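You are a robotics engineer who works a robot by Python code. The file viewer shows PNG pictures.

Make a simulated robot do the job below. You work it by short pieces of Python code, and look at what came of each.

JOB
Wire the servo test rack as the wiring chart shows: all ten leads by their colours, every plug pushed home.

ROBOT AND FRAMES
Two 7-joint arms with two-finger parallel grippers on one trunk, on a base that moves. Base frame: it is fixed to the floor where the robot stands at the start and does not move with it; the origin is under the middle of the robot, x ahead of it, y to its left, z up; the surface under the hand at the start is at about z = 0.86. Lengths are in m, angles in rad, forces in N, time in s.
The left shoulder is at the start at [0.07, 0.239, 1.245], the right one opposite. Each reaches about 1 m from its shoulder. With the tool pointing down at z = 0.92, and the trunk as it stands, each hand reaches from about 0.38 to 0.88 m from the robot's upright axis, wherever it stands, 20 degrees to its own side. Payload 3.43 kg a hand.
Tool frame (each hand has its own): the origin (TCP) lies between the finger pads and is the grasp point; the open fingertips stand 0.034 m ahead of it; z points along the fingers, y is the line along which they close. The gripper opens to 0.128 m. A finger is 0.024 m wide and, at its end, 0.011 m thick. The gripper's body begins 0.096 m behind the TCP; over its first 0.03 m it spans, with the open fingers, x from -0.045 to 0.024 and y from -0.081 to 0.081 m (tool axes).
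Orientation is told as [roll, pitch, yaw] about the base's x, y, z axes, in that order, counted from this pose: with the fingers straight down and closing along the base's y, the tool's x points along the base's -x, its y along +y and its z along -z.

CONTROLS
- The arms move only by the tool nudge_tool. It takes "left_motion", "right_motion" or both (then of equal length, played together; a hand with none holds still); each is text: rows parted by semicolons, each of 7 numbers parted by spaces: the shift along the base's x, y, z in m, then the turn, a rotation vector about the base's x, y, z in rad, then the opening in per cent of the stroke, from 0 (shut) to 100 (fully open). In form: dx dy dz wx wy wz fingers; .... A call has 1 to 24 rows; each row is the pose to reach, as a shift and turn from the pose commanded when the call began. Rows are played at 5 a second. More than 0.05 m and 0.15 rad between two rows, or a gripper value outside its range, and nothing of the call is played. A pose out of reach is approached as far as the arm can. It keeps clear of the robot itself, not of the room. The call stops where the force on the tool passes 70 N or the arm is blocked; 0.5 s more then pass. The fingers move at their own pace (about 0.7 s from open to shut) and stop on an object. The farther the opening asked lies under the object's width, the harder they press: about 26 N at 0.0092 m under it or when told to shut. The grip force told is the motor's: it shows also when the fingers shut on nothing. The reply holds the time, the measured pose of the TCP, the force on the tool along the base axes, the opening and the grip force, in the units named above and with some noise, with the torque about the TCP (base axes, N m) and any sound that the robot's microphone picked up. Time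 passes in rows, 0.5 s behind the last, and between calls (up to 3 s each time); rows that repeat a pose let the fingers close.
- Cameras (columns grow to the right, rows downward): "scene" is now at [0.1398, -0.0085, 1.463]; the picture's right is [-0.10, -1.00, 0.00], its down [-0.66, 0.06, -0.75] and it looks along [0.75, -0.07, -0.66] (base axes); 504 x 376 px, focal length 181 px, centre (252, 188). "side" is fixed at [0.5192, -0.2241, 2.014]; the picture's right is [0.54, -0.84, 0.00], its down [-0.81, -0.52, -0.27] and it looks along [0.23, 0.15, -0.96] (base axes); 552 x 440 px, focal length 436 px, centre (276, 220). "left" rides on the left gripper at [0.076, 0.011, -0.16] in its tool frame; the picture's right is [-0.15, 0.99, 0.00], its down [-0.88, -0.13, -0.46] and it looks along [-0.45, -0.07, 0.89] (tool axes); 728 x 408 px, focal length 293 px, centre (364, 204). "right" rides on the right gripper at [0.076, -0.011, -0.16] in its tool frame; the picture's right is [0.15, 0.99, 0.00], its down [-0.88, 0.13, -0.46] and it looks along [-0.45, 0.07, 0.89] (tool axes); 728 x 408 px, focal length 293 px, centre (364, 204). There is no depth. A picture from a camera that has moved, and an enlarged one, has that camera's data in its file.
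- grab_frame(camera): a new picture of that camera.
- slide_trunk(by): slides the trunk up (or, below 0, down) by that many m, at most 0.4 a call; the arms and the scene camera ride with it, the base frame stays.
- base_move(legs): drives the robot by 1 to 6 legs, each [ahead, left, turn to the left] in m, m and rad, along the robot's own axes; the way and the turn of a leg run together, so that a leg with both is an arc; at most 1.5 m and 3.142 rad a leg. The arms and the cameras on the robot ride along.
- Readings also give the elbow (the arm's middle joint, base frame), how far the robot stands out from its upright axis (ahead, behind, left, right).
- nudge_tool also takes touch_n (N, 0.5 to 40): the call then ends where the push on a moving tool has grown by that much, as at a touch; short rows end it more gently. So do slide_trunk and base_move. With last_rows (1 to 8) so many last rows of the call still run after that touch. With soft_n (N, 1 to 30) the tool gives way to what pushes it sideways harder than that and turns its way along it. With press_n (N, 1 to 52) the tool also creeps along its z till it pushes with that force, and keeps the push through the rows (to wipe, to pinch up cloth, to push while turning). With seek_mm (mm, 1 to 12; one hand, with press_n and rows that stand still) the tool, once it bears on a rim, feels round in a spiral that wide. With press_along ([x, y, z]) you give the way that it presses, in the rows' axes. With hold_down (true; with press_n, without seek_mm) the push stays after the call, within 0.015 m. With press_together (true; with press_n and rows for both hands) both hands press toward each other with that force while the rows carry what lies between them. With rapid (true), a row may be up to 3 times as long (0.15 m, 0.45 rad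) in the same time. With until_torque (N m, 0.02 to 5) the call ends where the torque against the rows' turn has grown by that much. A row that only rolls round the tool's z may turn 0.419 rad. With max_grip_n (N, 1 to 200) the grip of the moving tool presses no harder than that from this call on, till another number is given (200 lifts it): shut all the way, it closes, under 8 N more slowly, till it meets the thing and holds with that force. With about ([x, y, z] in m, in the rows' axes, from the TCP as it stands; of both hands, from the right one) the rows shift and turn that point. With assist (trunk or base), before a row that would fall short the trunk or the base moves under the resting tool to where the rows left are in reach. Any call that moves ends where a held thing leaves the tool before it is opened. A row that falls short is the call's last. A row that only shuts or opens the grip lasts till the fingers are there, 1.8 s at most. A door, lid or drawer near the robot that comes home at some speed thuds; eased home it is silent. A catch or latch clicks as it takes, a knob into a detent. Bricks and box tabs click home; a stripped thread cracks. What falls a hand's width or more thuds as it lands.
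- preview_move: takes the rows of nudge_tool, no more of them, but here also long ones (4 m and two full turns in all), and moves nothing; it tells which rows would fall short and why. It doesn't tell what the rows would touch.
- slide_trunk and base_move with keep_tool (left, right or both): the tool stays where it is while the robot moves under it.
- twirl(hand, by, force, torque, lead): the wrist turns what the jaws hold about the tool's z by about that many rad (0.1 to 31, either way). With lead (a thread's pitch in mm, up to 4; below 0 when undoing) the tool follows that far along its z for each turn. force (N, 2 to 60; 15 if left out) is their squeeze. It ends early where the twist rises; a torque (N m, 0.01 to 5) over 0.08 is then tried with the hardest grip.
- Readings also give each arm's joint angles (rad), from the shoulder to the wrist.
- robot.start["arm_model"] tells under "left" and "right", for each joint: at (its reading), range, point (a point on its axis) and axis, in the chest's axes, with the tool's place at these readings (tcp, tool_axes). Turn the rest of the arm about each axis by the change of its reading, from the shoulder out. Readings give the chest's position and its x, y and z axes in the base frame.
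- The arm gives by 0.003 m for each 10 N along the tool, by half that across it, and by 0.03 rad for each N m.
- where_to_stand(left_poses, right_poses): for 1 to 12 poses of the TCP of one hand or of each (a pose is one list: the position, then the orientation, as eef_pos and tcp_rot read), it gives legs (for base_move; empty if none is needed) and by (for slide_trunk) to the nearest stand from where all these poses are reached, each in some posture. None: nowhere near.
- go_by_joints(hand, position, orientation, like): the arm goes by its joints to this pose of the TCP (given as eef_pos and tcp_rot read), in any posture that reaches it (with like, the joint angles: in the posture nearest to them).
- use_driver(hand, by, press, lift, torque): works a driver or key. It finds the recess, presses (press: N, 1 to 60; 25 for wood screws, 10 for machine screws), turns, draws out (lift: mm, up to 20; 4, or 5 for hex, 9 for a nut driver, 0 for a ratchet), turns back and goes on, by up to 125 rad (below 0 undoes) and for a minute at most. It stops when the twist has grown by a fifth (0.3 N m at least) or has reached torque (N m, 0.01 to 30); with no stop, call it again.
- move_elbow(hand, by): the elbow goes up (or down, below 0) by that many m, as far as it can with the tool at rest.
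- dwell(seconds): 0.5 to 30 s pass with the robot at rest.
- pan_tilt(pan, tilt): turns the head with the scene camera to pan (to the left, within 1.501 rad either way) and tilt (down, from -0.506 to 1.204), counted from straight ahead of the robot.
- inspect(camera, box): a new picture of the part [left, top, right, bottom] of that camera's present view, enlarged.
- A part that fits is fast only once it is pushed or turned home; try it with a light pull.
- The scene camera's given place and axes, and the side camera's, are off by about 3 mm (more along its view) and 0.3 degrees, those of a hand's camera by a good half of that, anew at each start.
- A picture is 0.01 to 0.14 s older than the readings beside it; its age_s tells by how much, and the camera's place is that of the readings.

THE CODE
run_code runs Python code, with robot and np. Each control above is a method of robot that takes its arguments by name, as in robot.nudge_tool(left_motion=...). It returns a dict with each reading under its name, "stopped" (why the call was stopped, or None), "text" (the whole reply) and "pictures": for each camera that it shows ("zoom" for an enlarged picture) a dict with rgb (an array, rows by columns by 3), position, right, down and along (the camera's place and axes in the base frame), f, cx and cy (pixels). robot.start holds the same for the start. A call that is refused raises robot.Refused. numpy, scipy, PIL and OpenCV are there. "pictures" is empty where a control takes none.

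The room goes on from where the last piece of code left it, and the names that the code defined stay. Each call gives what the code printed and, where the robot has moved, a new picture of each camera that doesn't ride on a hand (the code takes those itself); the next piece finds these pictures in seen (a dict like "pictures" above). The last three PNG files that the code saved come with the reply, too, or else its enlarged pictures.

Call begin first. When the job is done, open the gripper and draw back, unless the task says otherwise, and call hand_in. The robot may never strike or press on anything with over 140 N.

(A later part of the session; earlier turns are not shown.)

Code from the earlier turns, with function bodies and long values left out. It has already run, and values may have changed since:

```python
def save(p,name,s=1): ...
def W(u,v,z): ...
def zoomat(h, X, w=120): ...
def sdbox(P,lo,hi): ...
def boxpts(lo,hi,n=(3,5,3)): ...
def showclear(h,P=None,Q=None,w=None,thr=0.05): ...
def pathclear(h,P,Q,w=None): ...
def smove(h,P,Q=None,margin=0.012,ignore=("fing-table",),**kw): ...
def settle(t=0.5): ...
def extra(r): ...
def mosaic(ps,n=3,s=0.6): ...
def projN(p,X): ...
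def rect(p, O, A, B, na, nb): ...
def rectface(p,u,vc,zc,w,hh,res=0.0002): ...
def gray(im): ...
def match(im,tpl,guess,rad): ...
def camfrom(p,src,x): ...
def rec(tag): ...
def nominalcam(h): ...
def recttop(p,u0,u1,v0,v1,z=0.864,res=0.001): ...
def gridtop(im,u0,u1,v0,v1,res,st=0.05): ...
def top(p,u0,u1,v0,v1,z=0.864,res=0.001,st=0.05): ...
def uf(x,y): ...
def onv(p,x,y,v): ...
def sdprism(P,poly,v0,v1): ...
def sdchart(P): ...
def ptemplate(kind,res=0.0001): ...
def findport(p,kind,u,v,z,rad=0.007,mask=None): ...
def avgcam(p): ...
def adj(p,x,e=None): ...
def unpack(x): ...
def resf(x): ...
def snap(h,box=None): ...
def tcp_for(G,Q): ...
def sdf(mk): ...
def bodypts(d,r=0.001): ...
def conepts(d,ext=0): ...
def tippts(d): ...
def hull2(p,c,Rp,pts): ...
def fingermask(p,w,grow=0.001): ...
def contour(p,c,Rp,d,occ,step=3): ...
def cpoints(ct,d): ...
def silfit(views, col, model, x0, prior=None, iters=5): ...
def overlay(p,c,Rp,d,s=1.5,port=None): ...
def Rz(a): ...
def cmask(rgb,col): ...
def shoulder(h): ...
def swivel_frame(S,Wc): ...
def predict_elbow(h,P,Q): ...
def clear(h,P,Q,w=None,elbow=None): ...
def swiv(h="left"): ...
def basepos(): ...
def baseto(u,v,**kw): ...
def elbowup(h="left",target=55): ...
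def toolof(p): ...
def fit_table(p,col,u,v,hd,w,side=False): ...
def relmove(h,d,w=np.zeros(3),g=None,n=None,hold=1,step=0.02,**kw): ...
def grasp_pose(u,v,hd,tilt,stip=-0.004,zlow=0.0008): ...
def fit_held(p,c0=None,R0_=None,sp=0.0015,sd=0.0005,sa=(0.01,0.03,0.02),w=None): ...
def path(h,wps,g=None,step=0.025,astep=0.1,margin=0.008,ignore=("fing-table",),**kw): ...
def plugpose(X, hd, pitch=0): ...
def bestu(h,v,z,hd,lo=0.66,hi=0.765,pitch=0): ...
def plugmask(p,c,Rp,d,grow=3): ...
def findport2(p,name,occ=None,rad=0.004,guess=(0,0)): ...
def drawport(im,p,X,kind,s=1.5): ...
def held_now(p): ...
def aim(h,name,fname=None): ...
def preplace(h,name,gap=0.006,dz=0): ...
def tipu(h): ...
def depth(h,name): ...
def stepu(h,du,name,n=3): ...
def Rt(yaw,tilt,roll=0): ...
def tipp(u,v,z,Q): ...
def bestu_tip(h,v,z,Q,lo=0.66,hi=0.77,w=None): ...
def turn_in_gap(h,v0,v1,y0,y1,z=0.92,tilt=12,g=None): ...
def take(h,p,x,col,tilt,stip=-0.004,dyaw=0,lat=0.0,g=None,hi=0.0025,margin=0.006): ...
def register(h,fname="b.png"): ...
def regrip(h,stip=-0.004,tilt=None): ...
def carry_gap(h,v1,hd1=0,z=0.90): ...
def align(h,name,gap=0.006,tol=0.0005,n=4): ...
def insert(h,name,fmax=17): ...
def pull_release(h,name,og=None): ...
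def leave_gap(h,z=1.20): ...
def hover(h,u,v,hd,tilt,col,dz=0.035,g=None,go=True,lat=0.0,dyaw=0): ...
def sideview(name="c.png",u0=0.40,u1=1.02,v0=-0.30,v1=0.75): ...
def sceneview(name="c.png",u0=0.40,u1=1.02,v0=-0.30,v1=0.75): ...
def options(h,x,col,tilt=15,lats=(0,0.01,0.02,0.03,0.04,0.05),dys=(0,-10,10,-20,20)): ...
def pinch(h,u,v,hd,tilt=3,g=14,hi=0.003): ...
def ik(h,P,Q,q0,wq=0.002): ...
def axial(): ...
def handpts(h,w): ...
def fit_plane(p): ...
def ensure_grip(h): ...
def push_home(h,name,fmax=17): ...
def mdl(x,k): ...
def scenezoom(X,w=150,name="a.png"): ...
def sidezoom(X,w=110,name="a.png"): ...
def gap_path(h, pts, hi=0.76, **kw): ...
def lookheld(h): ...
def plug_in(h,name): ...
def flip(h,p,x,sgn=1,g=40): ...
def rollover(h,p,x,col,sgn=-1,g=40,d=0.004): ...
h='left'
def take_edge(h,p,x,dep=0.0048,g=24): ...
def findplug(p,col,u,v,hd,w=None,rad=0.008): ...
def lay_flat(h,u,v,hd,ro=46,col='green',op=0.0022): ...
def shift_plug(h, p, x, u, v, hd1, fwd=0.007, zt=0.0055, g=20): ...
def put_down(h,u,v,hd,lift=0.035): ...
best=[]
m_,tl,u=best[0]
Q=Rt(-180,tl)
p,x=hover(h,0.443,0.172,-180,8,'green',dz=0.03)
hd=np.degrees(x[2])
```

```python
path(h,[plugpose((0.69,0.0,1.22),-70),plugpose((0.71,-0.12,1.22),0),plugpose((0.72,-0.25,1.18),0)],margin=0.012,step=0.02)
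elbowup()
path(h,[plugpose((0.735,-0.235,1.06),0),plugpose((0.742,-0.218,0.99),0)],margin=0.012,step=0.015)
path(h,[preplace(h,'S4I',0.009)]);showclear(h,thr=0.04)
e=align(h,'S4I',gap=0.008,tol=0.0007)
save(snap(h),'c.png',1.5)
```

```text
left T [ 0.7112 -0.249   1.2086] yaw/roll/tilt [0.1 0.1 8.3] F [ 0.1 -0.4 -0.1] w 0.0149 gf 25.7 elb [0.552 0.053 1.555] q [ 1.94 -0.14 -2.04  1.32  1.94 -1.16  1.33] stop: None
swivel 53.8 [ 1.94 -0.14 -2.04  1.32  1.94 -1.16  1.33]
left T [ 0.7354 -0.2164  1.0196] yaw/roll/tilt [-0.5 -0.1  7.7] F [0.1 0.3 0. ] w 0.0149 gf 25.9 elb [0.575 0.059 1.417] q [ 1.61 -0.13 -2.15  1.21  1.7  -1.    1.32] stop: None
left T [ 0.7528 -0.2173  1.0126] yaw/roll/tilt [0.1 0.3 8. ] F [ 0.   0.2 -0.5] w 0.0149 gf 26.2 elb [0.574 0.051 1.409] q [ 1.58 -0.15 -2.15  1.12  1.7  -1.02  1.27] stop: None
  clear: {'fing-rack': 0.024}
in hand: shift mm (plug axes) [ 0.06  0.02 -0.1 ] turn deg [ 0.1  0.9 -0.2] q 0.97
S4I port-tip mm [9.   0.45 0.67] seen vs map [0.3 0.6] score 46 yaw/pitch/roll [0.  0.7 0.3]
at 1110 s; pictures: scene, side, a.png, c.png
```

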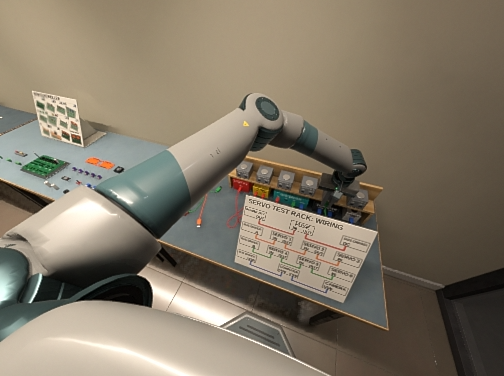

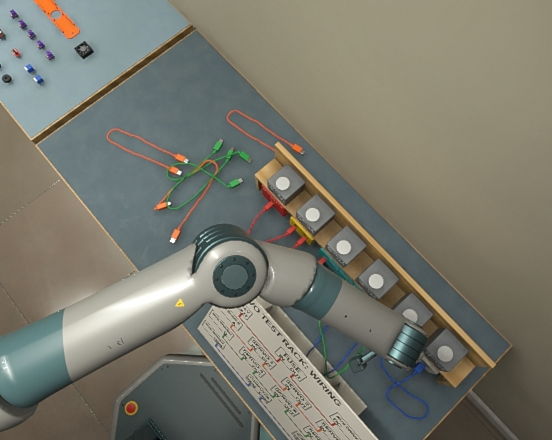

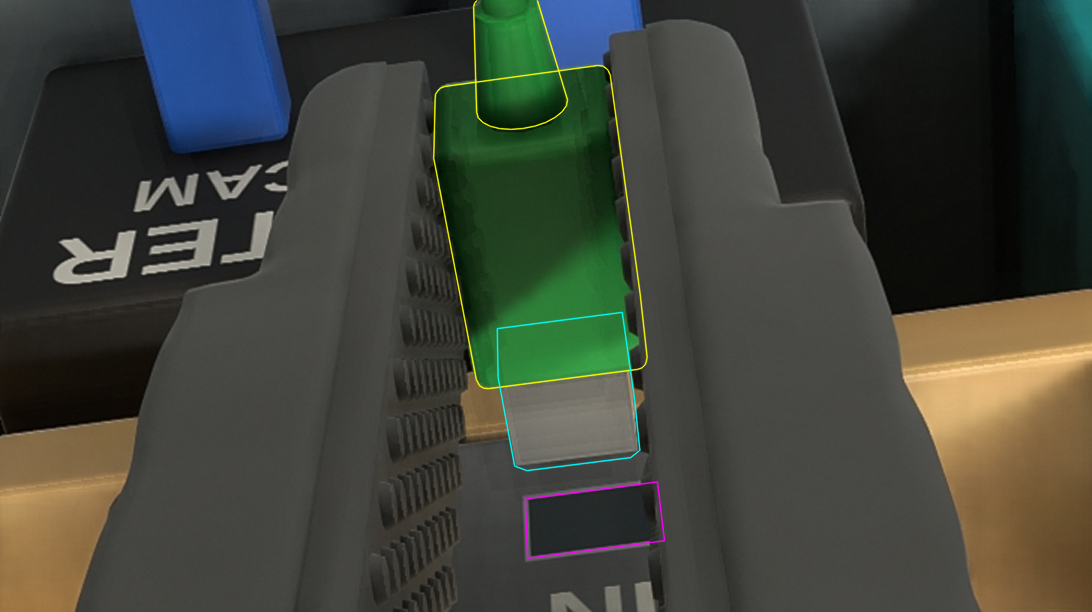

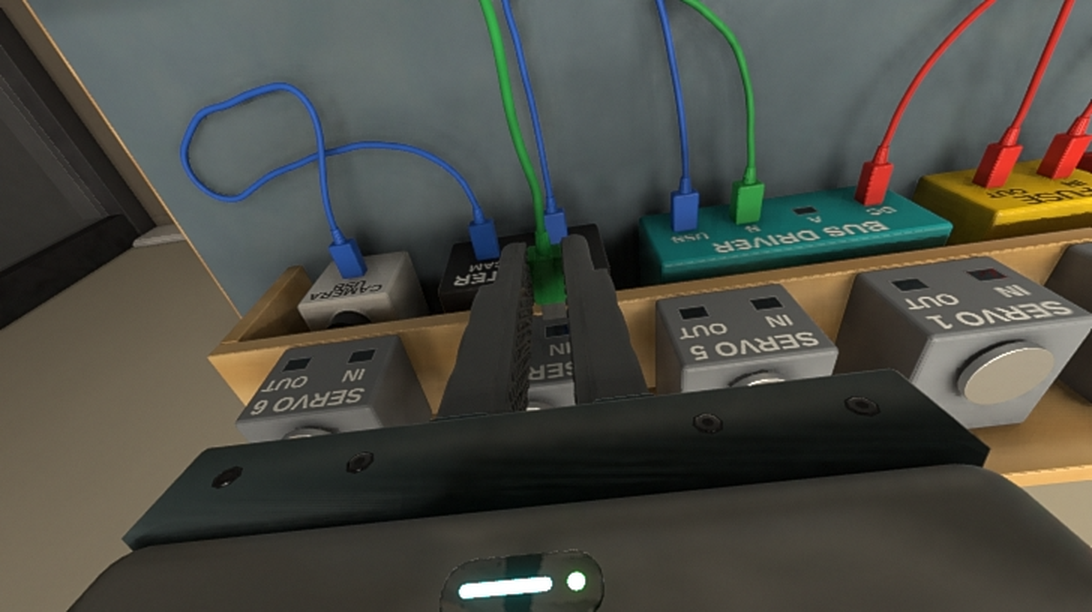

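```python
ok=insert(h,'S4I') and pull_release(h,'S4I');print(ok)
save(snap(h),'c.png',1.5)
```

```text
| stopped in row 10 (left hand): the force on the tool changed by as much as was asked; the commanded pose now lies on the row's line, as far along as the tool got
first stop: depth 2.7 F [0.7 1.  0.6]
  du 0.0015 depth 2.4 F [-2.3  2.3  0.5]
  du 0.0015 depth 3.1 F [-2.8  2.3  1.5]
  du 0.0015 depth 3.2 F [-3.5  1.4  1.1]
  du 0.0015 depth 6.0 F [-3.8  3.   1.5]
  du 0.0015 depth 5.1 F [-6.   3.6  1.5]
  du 0.0015 depth 5.6 F [-6.4  2.6  1.3]
  du 0.0015 depth 7.3 F [-9.8  4.3  0.7]
  du 0.0015 depth 7.9 F [-11.1   5.2   1.2]
  du 0.0015 depth 6.8 F [-12.9   3.9   1. ]
  du 0.0015 depth 10.4 F [-11.8   5.4   0.7]
  | heard: snap
  du 0.0015 depth 11.0 F [-11.2   4.    1.2]
  du 0.0012 depth 13.4 F [-12.8   4.9   2.1]
  du -0.003 depth 13.5 F [-9.   5.1  0.1]
  du -0.003 depth 13.5 F [-1.   2.2 -3.1]
  du -0.0012 depth 13.5 F [ 2.   2.2 -2. ]
  du 0.001 depth 13.5 F [-0.2  2.4 -2.5]
pull test 13.4 13.5 True
True
at 1127 s; pictures: scene, side, b.png, c.png
```

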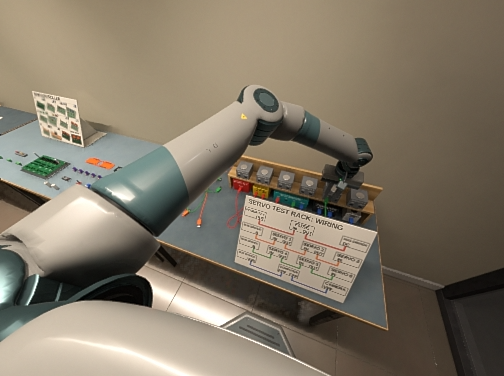

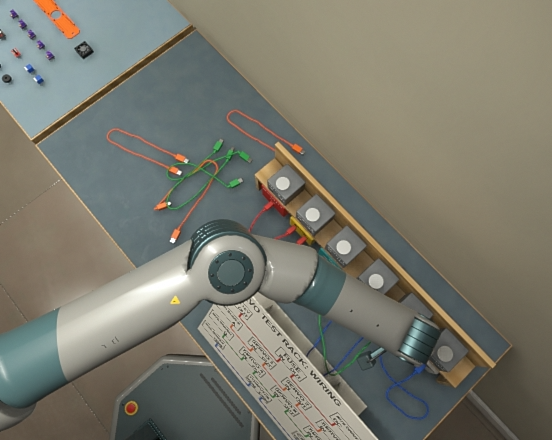

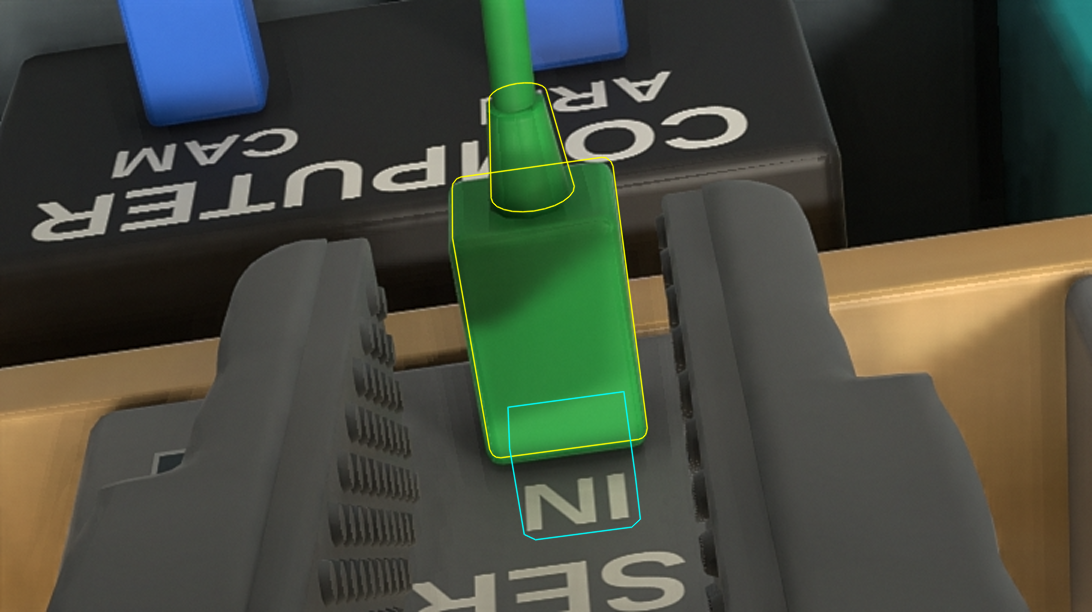

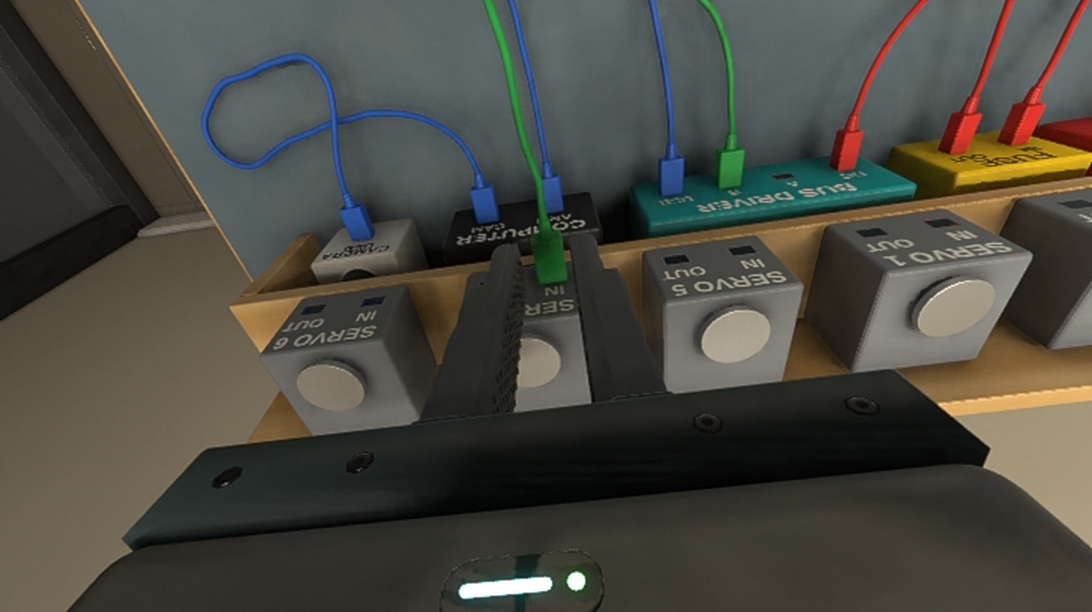

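```python
path(h,[tipp(0.745,-0.218,1.06,Rt(0,8)),tipp(0.73,-0.2,1.17,Rt(0,8)),tipp(0.72,0.1,1.15,Rt(0,8)),tipp(0.70,0.36,1.05,Rt(0,20))],margin=0.012)
baseto(0.09,-0.02,keep_tool='left');settle()
p=snap(h);save(p,'b.png',1.5);save(top(p,0.48,0.90,0.2,0.72,0.866,0.00045,0.05),'a.png')
z=sideview('c.png',v0=-0.45,v1=0.72)
```

```text
left T [0.6894 0.36   1.0813] yaw/roll/tilt [ 0.5 -0.1 20.1] F [ 1.   0.1 -0.3] w 0.0228 gf 0.0 elb [0.339 0.528 1.432] q [ 1.74  1.19 -2.1   1.87  1.25 -0.93  0.81] stop: None
base (array([ 0.0923, -0.0176]), np.float64(0.00052603405912105)) None
at 1140 s; pictures: scene, side, b.png, a.png, c.png
```

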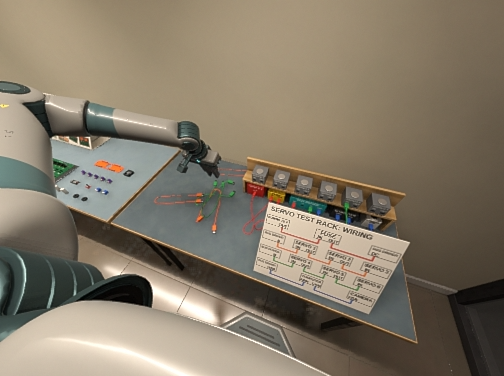

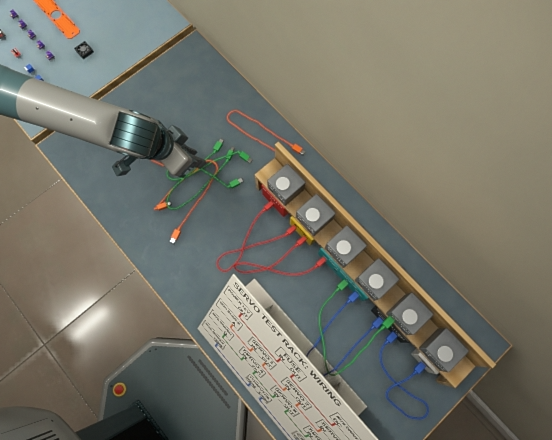

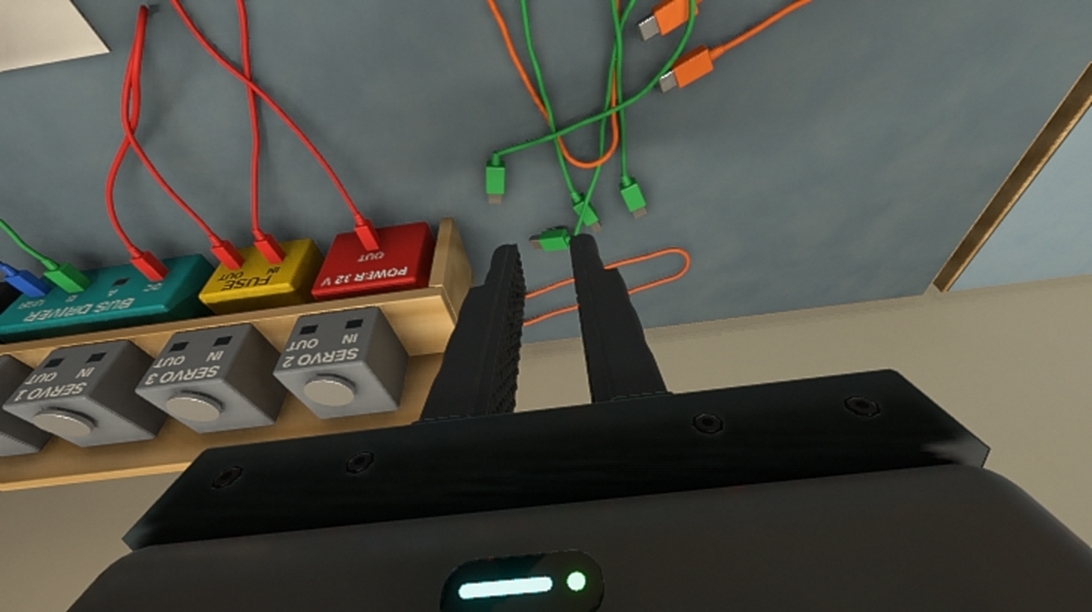

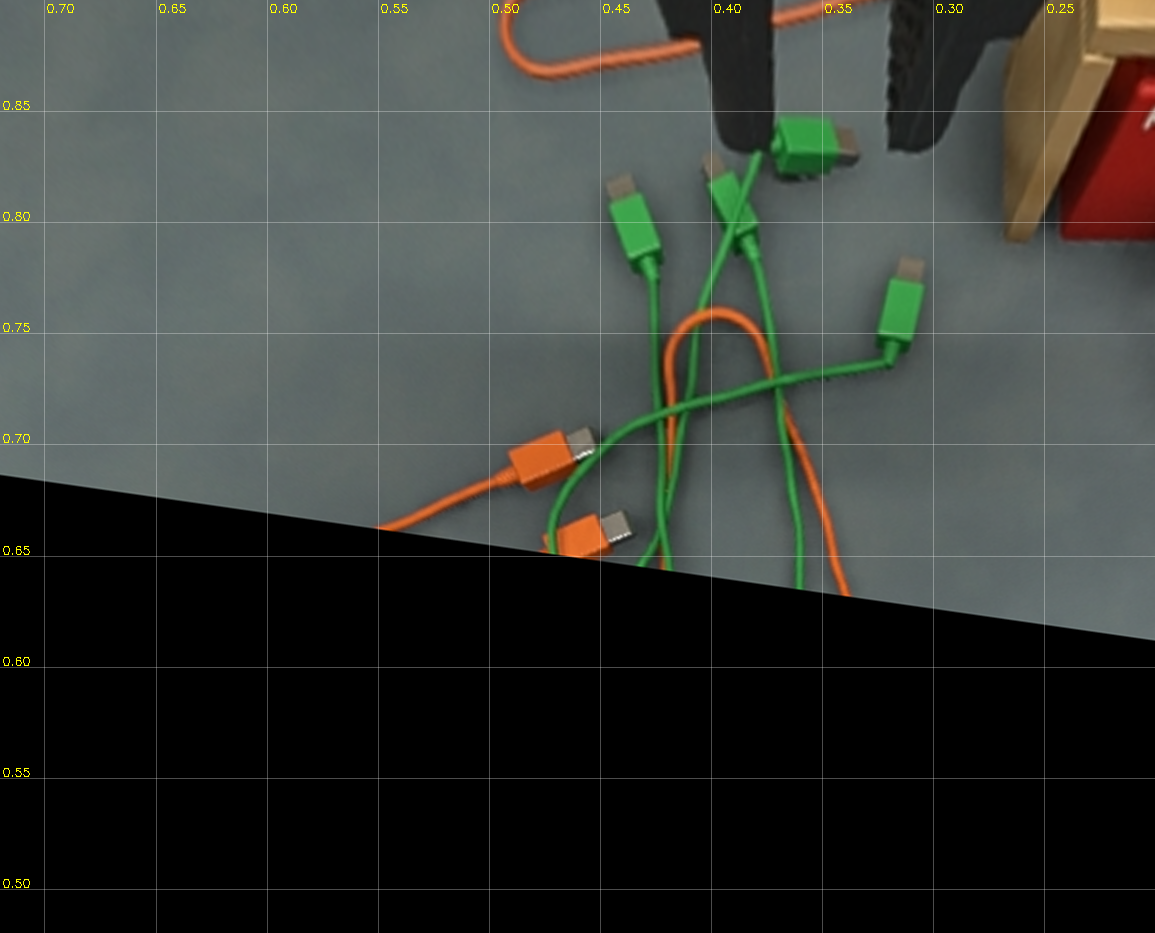

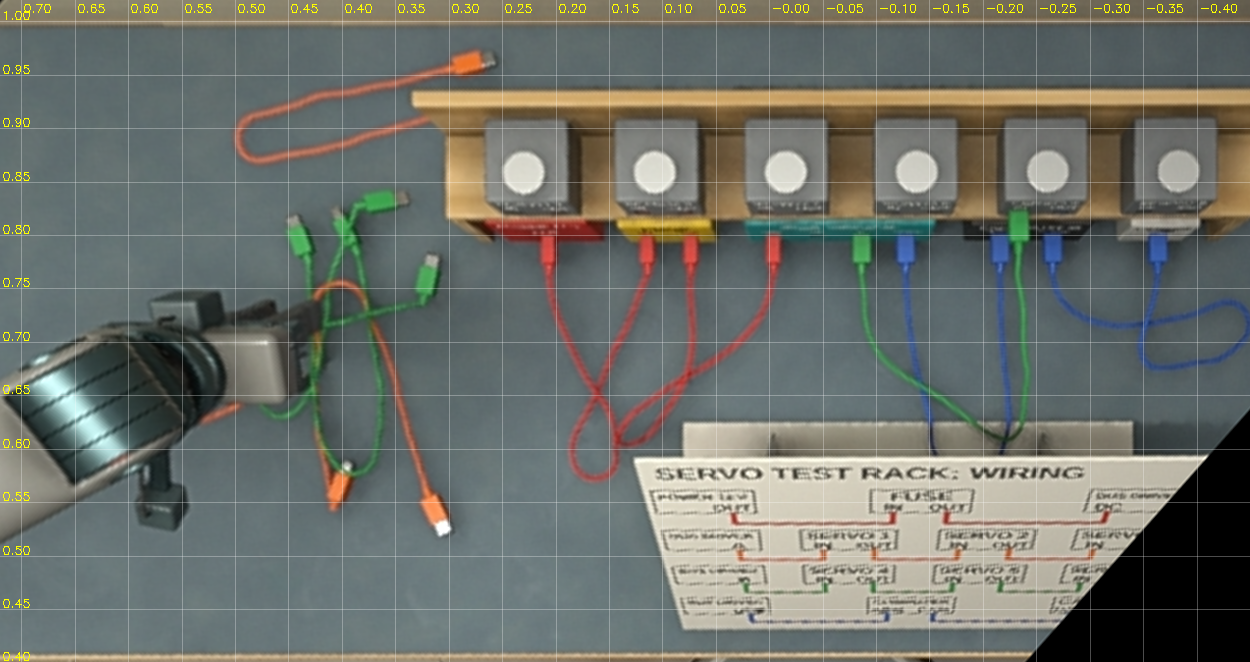

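```python
path(h,[tipp(0.76,0.40,1.02,Rt(0,-8))],g=25,margin=0.012);settle()
p=zoomat(h,W(0.71,0.40,0.866),240);save(p,'a.png',1.6)
p=zoomat(h,W(0.62,0.41,0.866),240);save(p,'b.png',1.6)
save(snap(h),'c.png',1.5)
```

```text
left T [0.7655 0.3992 1.0532] yaw/roll/tilt [ 0.4  0.2 -8.1] F [ 0.4 -0.2 -0.1] w 0.0318 gf 0.0 elb [0.493 0.493 1.416] q [ 1.62  0.75 -2.06  1.2   1.84 -1.29  0.39] stop: None
at 1142 s; pictures: scene, side, a.png, b.png, c.png
```

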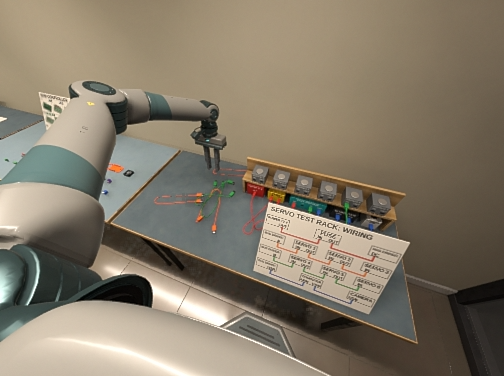

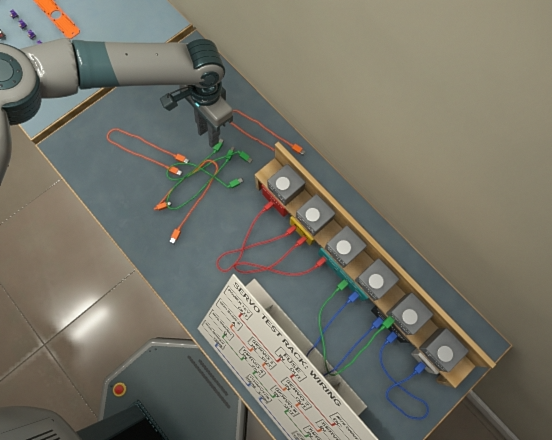

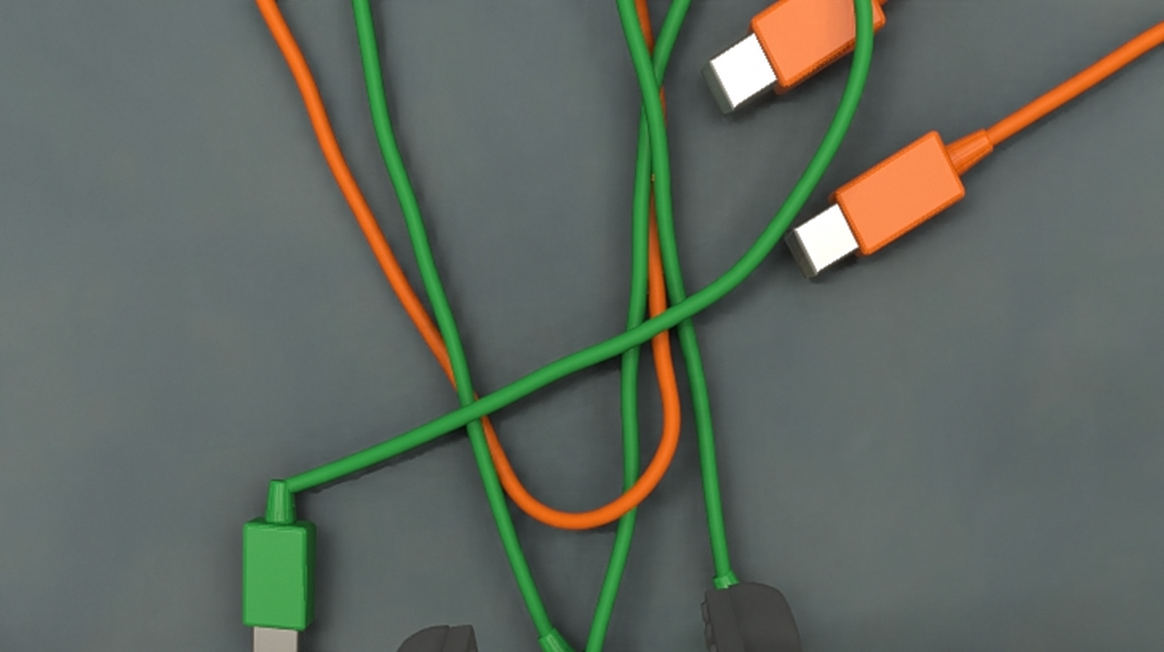

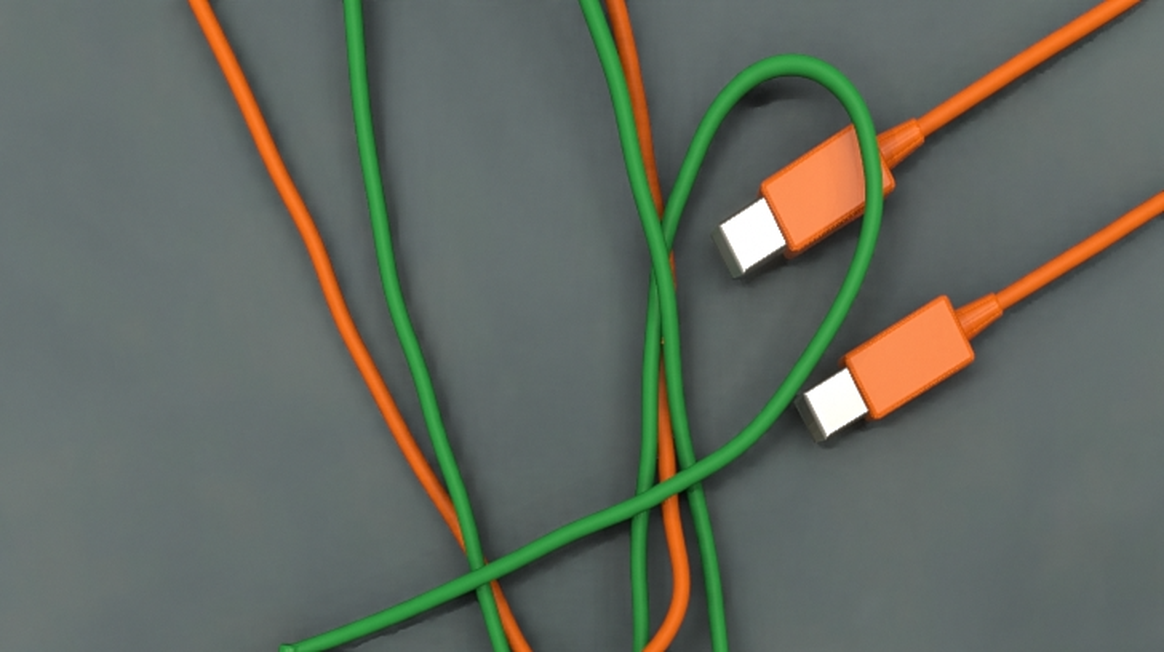

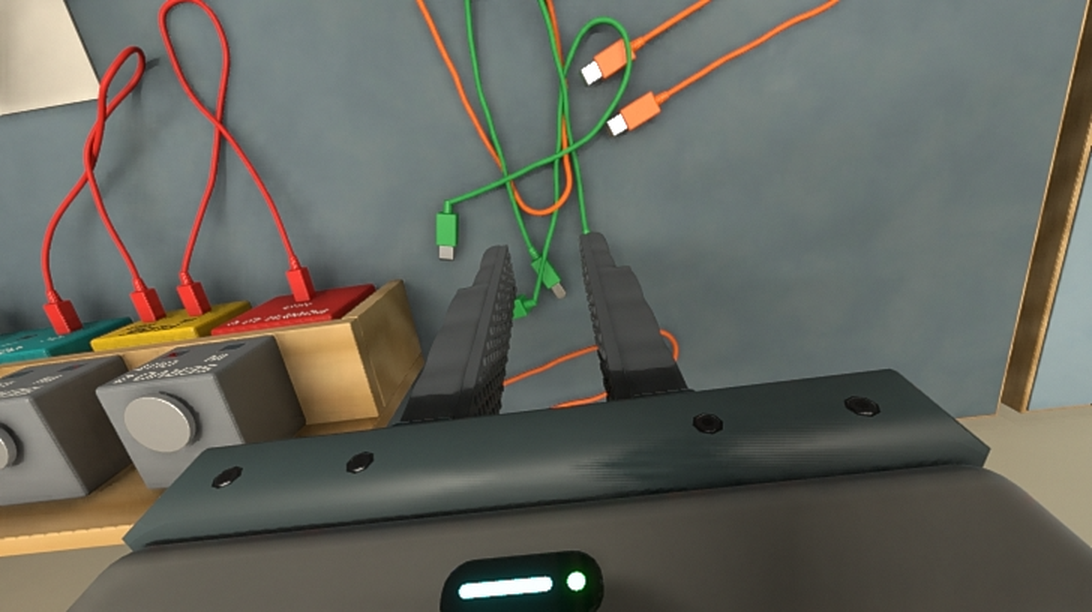

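```python
path(h,[tipp(0.745,0.33,0.96,Rt(-10,8))],margin=0.012)
p,x=hover(h,0.757,0.313,-12,8,'green',dz=0.03)
take(h,p,x,'green',8)
hd=np.degrees(x[2])
path(h,[plugpose((x[0],x[1],0.90),hd),plugpose((0.775,0.39,0.95),-10),plugpose((0.75,0.52,0.96),20),plugpose((0.65,0.62,0.94),40),plugpose((0.53,0.60,0.91),70),plugpose((0.47,0.55,0.89),90)],margin=0.012,step=0.015);settle()
save(snap(h),'a.png',1.5);z=sideview('c.png',v0=0.0,v1=0.75)
```

```text
left T [0.738  0.3311 0.9935] yaw/roll/tilt [-10.2  -0.1   8.1] F [0.  0.6 0.7] w 0.0318 gf 0.1 elb [0.474 0.513 1.405] q [ 1.58  0.81 -2.13  1.58  1.47 -0.91  0.64] stop: None
left T [0.7497 0.3154 0.9275] yaw/roll/tilt [-12.    0.1   7.8] F [ 0.5 -0.7  0.2] w 0.0318 gf 0.1 elb [0.496 0.486 1.364] q [ 1.47  0.72 -2.14  1.45  1.46 -0.82  0.61] stop: None
plug on table u,v,hd [0.757  0.3148] -13.3 q 0.97
  | stopped in row 9 (left hand): the force on the tool changed by as much as was asked; the commanded pose now lies on the row's line, as far along as the tool got
touch dz mm -1.7
left T [0.7476 0.3167 0.8946] yaw/roll/tilt [-13.1   0.2   7.8] F [0.2 0.8 0.2] w 0.0149 gf 25.4 elb [0.497 0.478 1.343] q [ 1.4   0.7  -2.12  1.4   1.45 -0.78  0.57] stop: None
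along its axis mm [0.48 0.24] q 0.78
in hand: shift mm (plug axes) [-0.02  0.23  0.03] turn deg [ 0.  -0.1 -0.2] q 0.79
left T [0.4684 0.5408 0.9207] yaw/roll/tilt [90.2  0.   8.2] F [ 0.3 -0.4 -0.1] w 0.0148 gf 26.4 elb [0.248 0.639 1.378] q [ 1.35  1.41 -2.13  1.93  1.06 -0.97  2.32] stop: None
at 1160 s; pictures: scene, side, b.png, a.png, c.png
```

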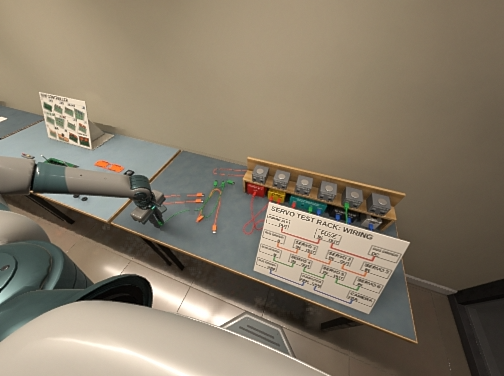

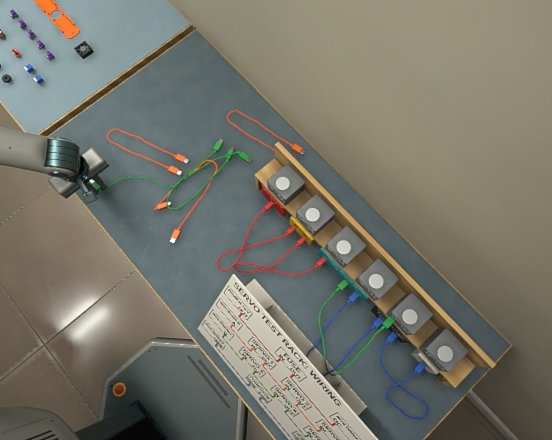

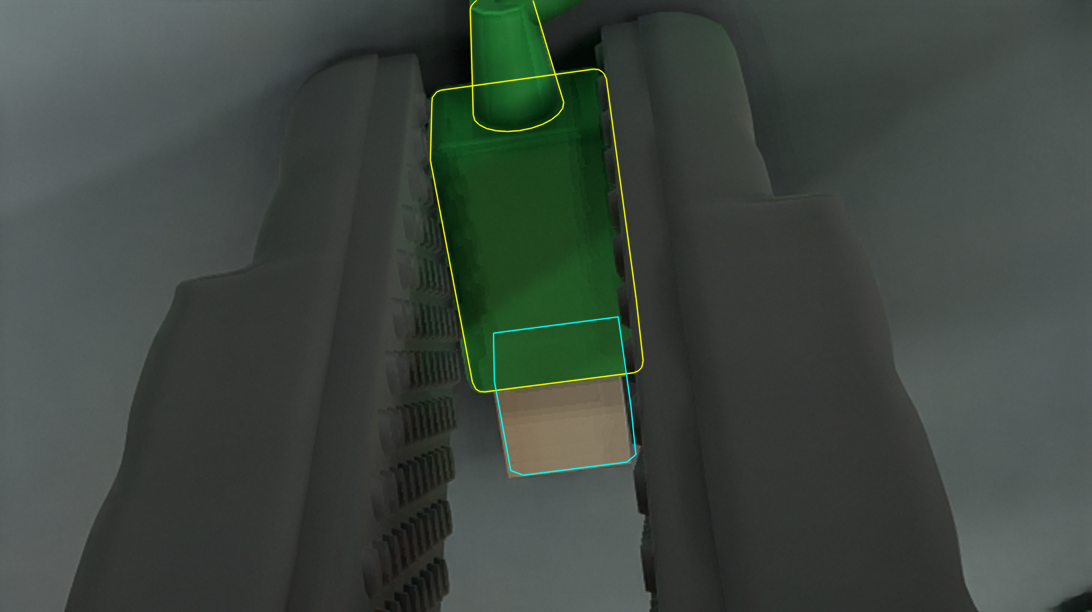

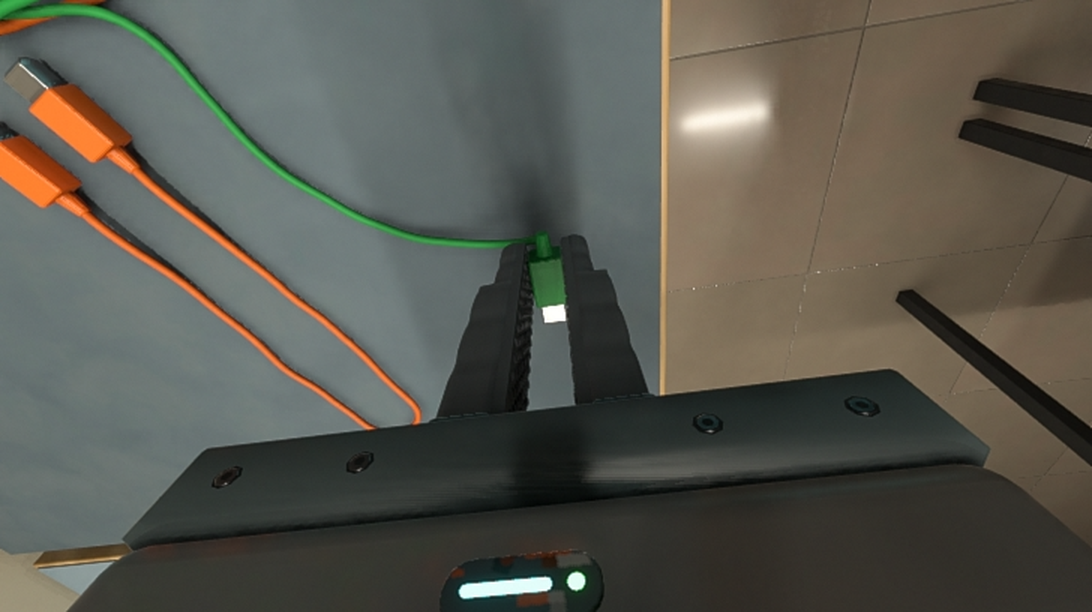

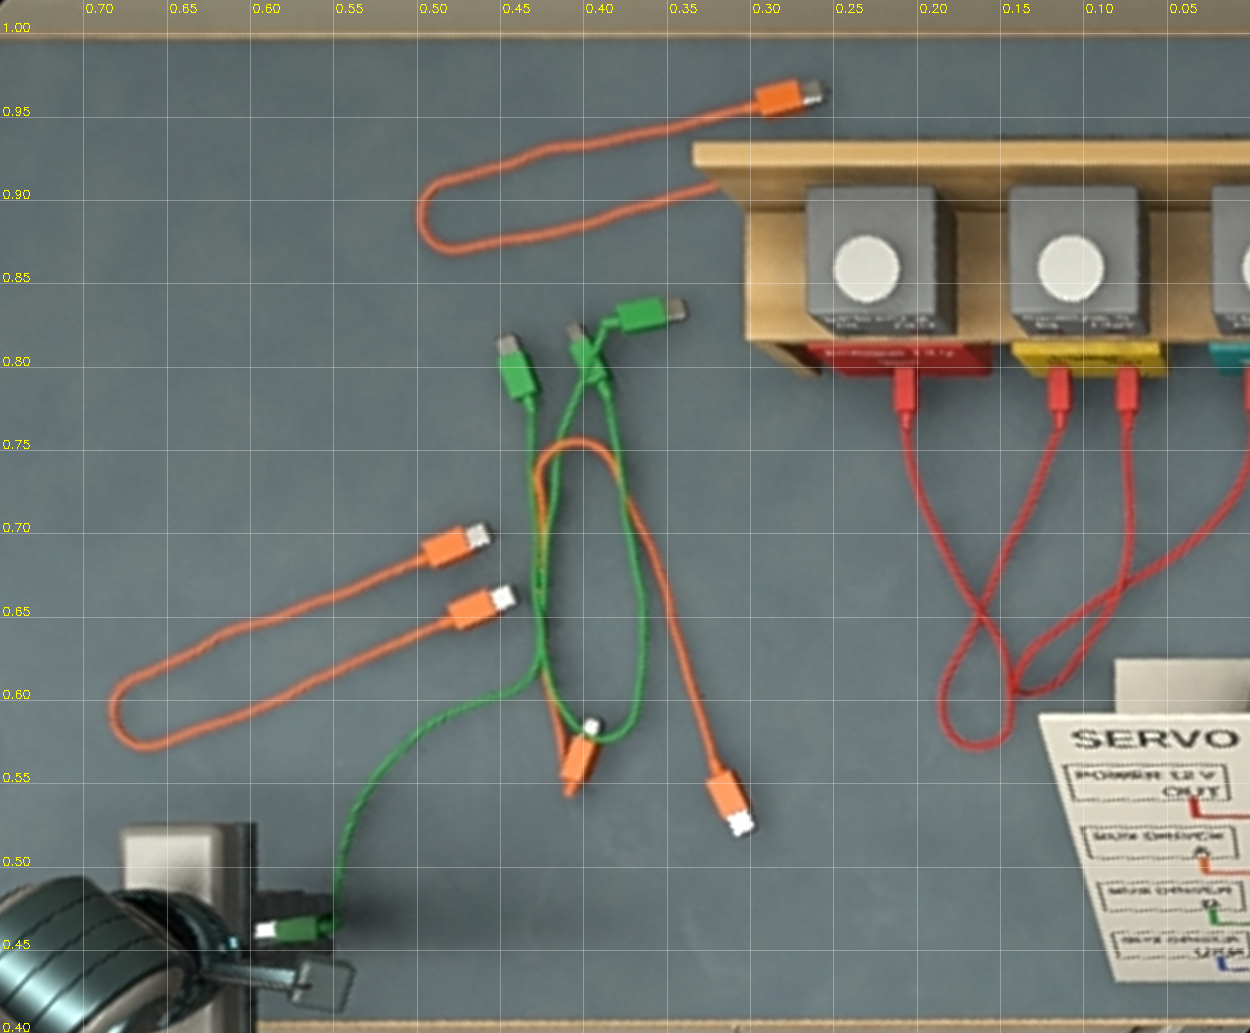

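```python
path(h,[plugpose((0.50,0.60,0.885),95)],margin=0.012,step=0.015)
put_down(h,0.505,0.607,95)
path(h,[tipp(0.58,0.56,0.96,Rt(70,8)),tipp(0.77,0.44,0.95,Rt(20,8))],margin=0.012)
p,x=hover(h,0.796,0.433,20,8,'green',dz=0.03)
save(snap(h),'b.png',1.5)
```

```text
left T [0.5    0.591  0.9151] yaw/roll/tilt [94.5 -0.2  8. ] F [-0.1  1.   0. ] w 0.0148 gf 25.6 elb [0.268 0.635 1.381] q [ 1.44  1.37 -2.2   1.74  1.22 -0.9   2.2 ] stop: None
left T [0.505  0.598  0.9016] yaw/roll/tilt [95.3 -0.1  7.7] F [-0.9 -0.4  1.4] w 0.0148 gf 25.9 elb [0.278 0.631 1.376] q [ 1.41  1.34 -2.2   1.69  1.25 -0.87  2.19] stop: None
  | stopped in row 4 (left hand): the force on the tool changed by as much as was asked; the commanded pose now lies on the row's line, as far along as the tool got
touch True [0.505  0.6062 0.8716]
left T [0.7661 0.4388 0.9831] yaw/roll/tilt [20.2 -0.1  8. ] F [0.3 0.6 1.1] w 0.0281 gf 0.1 elb [0.448 0.535 1.373] q [ 1.47  0.89 -1.97  1.36  1.48 -1.    0.89] stop: None
left T [0.7871 0.4286 0.9269] yaw/roll/tilt [19.7  0.1  8. ] F [ 0.  -0.1  0.3] w 0.0317 gf 0.0 elb [0.479 0.502 1.336] q [ 1.37  0.78 -1.97  1.17  1.53 -0.92  0.81] stop: None
plug on table u,v,hd [0.7931 0.4332] 19.9 q 1.0
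at 1172 s; pictures: scene, side, a.png, b.png
```

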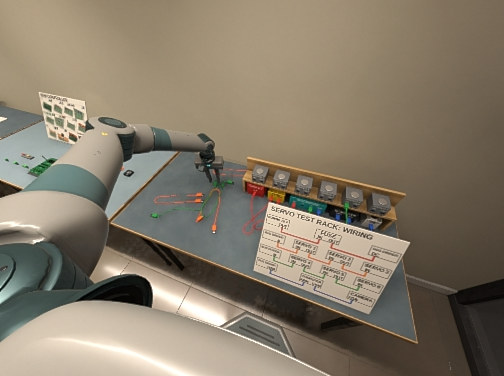

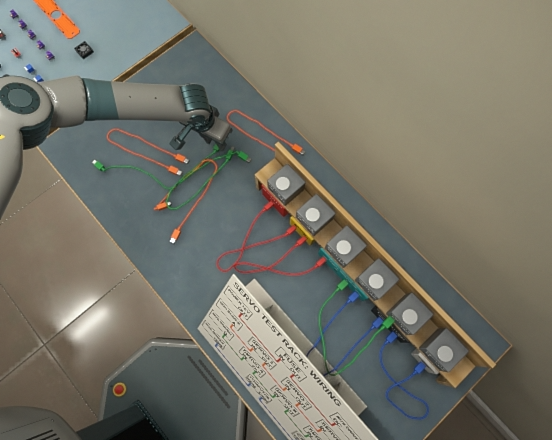

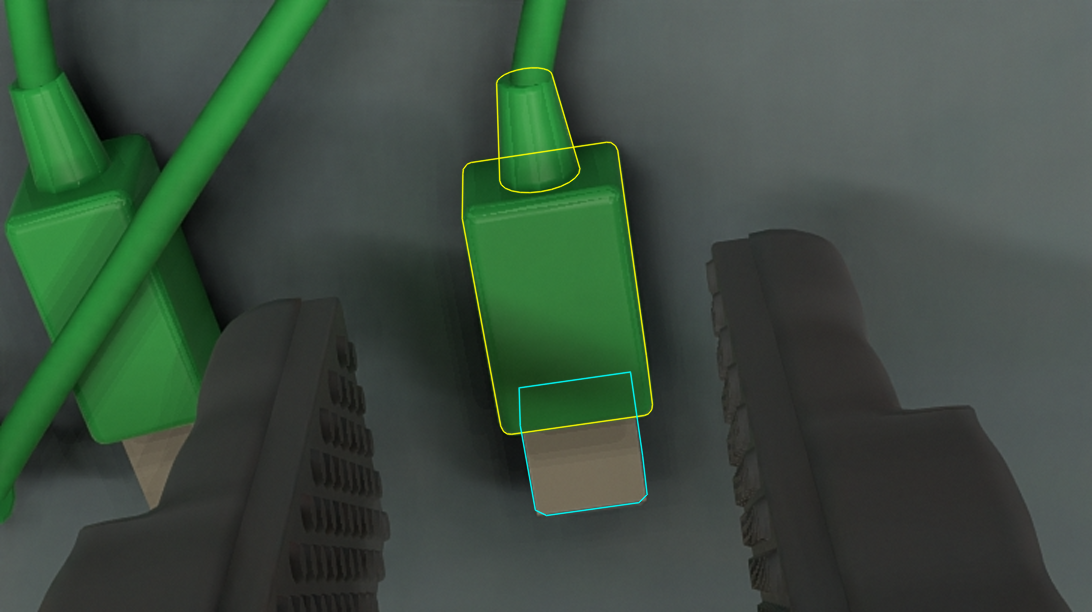

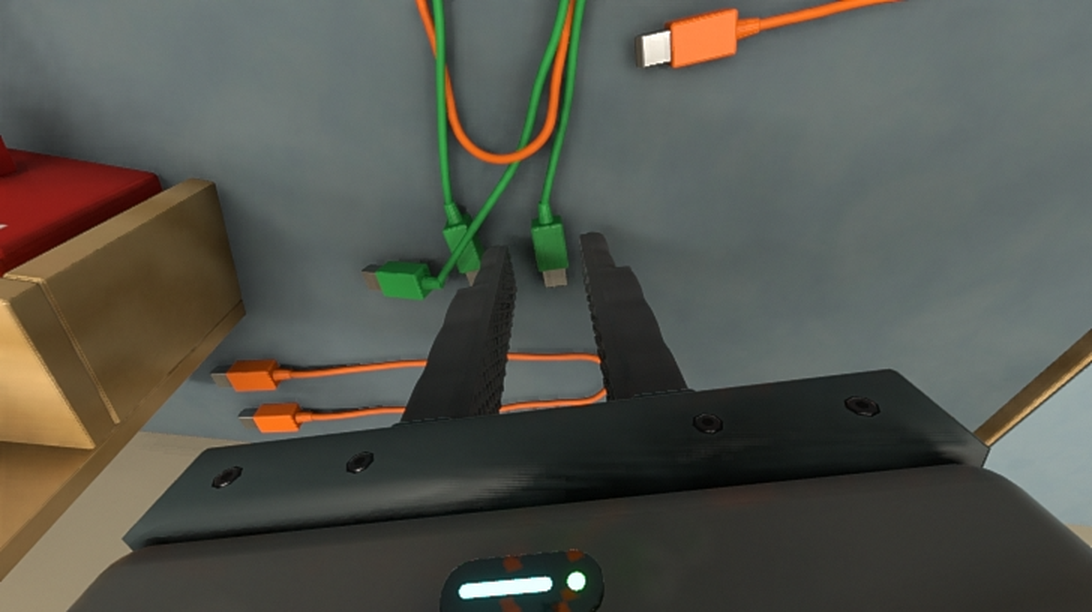

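```python
take(h,p,x,'green',8,g=21);ensure_grip(h)
hd=np.degrees(x[2])
path(h,[plugpose((x[0],x[1],0.90),hd),plugpose((0.74,0.42,1.02),10)],margin=0.012,step=0.015)
baseto(0.07,0.09,keep_tool='left');elbowup()
path(h,[plugpose((0.66,0.39,1.12),0),plugpose((0.60,0.35,1.19),0)],margin=0.012,step=0.012);settle()
scenezoom((0.65,0.38,0.95),170,'a.png');z=sideview('c.png',v0=0.0,v1=0.75)
```

```text
| stopped in row 10 (left hand): the force on the tool changed by as much as was asked; the commanded pose now lies on the row's line, as far along as the tool got
touch dz mm -0.8
left T [0.7854 0.43   0.8966] yaw/roll/tilt [19.9  0.1  8.2] F [ 0.7  0.6 -0.4] w 0.0151 gf 25.8 elb [0.476 0.493 1.318] q [ 1.31  0.76 -1.96  1.12  1.52 -0.88  0.8 ] stop: None
along its axis mm [0.67 0.24] q 0.91
in hand: shift mm (plug axes) [-0.06  0.25  0.05] turn deg [-0.  -0.5 -0.1] q 0.93
axial mm 4.7 w 0.0151
left T [0.7327 0.42   1.0504] yaw/roll/tilt [10.   0.   7.6] F [ 0.1 -0.9 -0.3] w 0.0151 gf 26.4 elb [0.42  0.564 1.406] q [ 1.58  0.99 -1.95  1.59  1.46 -1.11  0.81] stop: None
base (array([0.0712, 0.0859]), np.float64(0.00052603405912105)) None
swivel 54.1 [ 1.83  0.69 -2.37  1.62  1.64 -0.87  1.04]
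left T [0.59   0.3509 1.2219] yaw/roll/tilt [-0.   0.3  8.2] F [-0.   0.9 -0.3] w 0.015 gf 25.9 elb [0.401 0.639 1.542] q [ 2.09  0.88 -2.12  2.18  1.62 -1.24  1.23] stop: None
at 1190 s; pictures: scene, side, b.png, a.png, c.png
```

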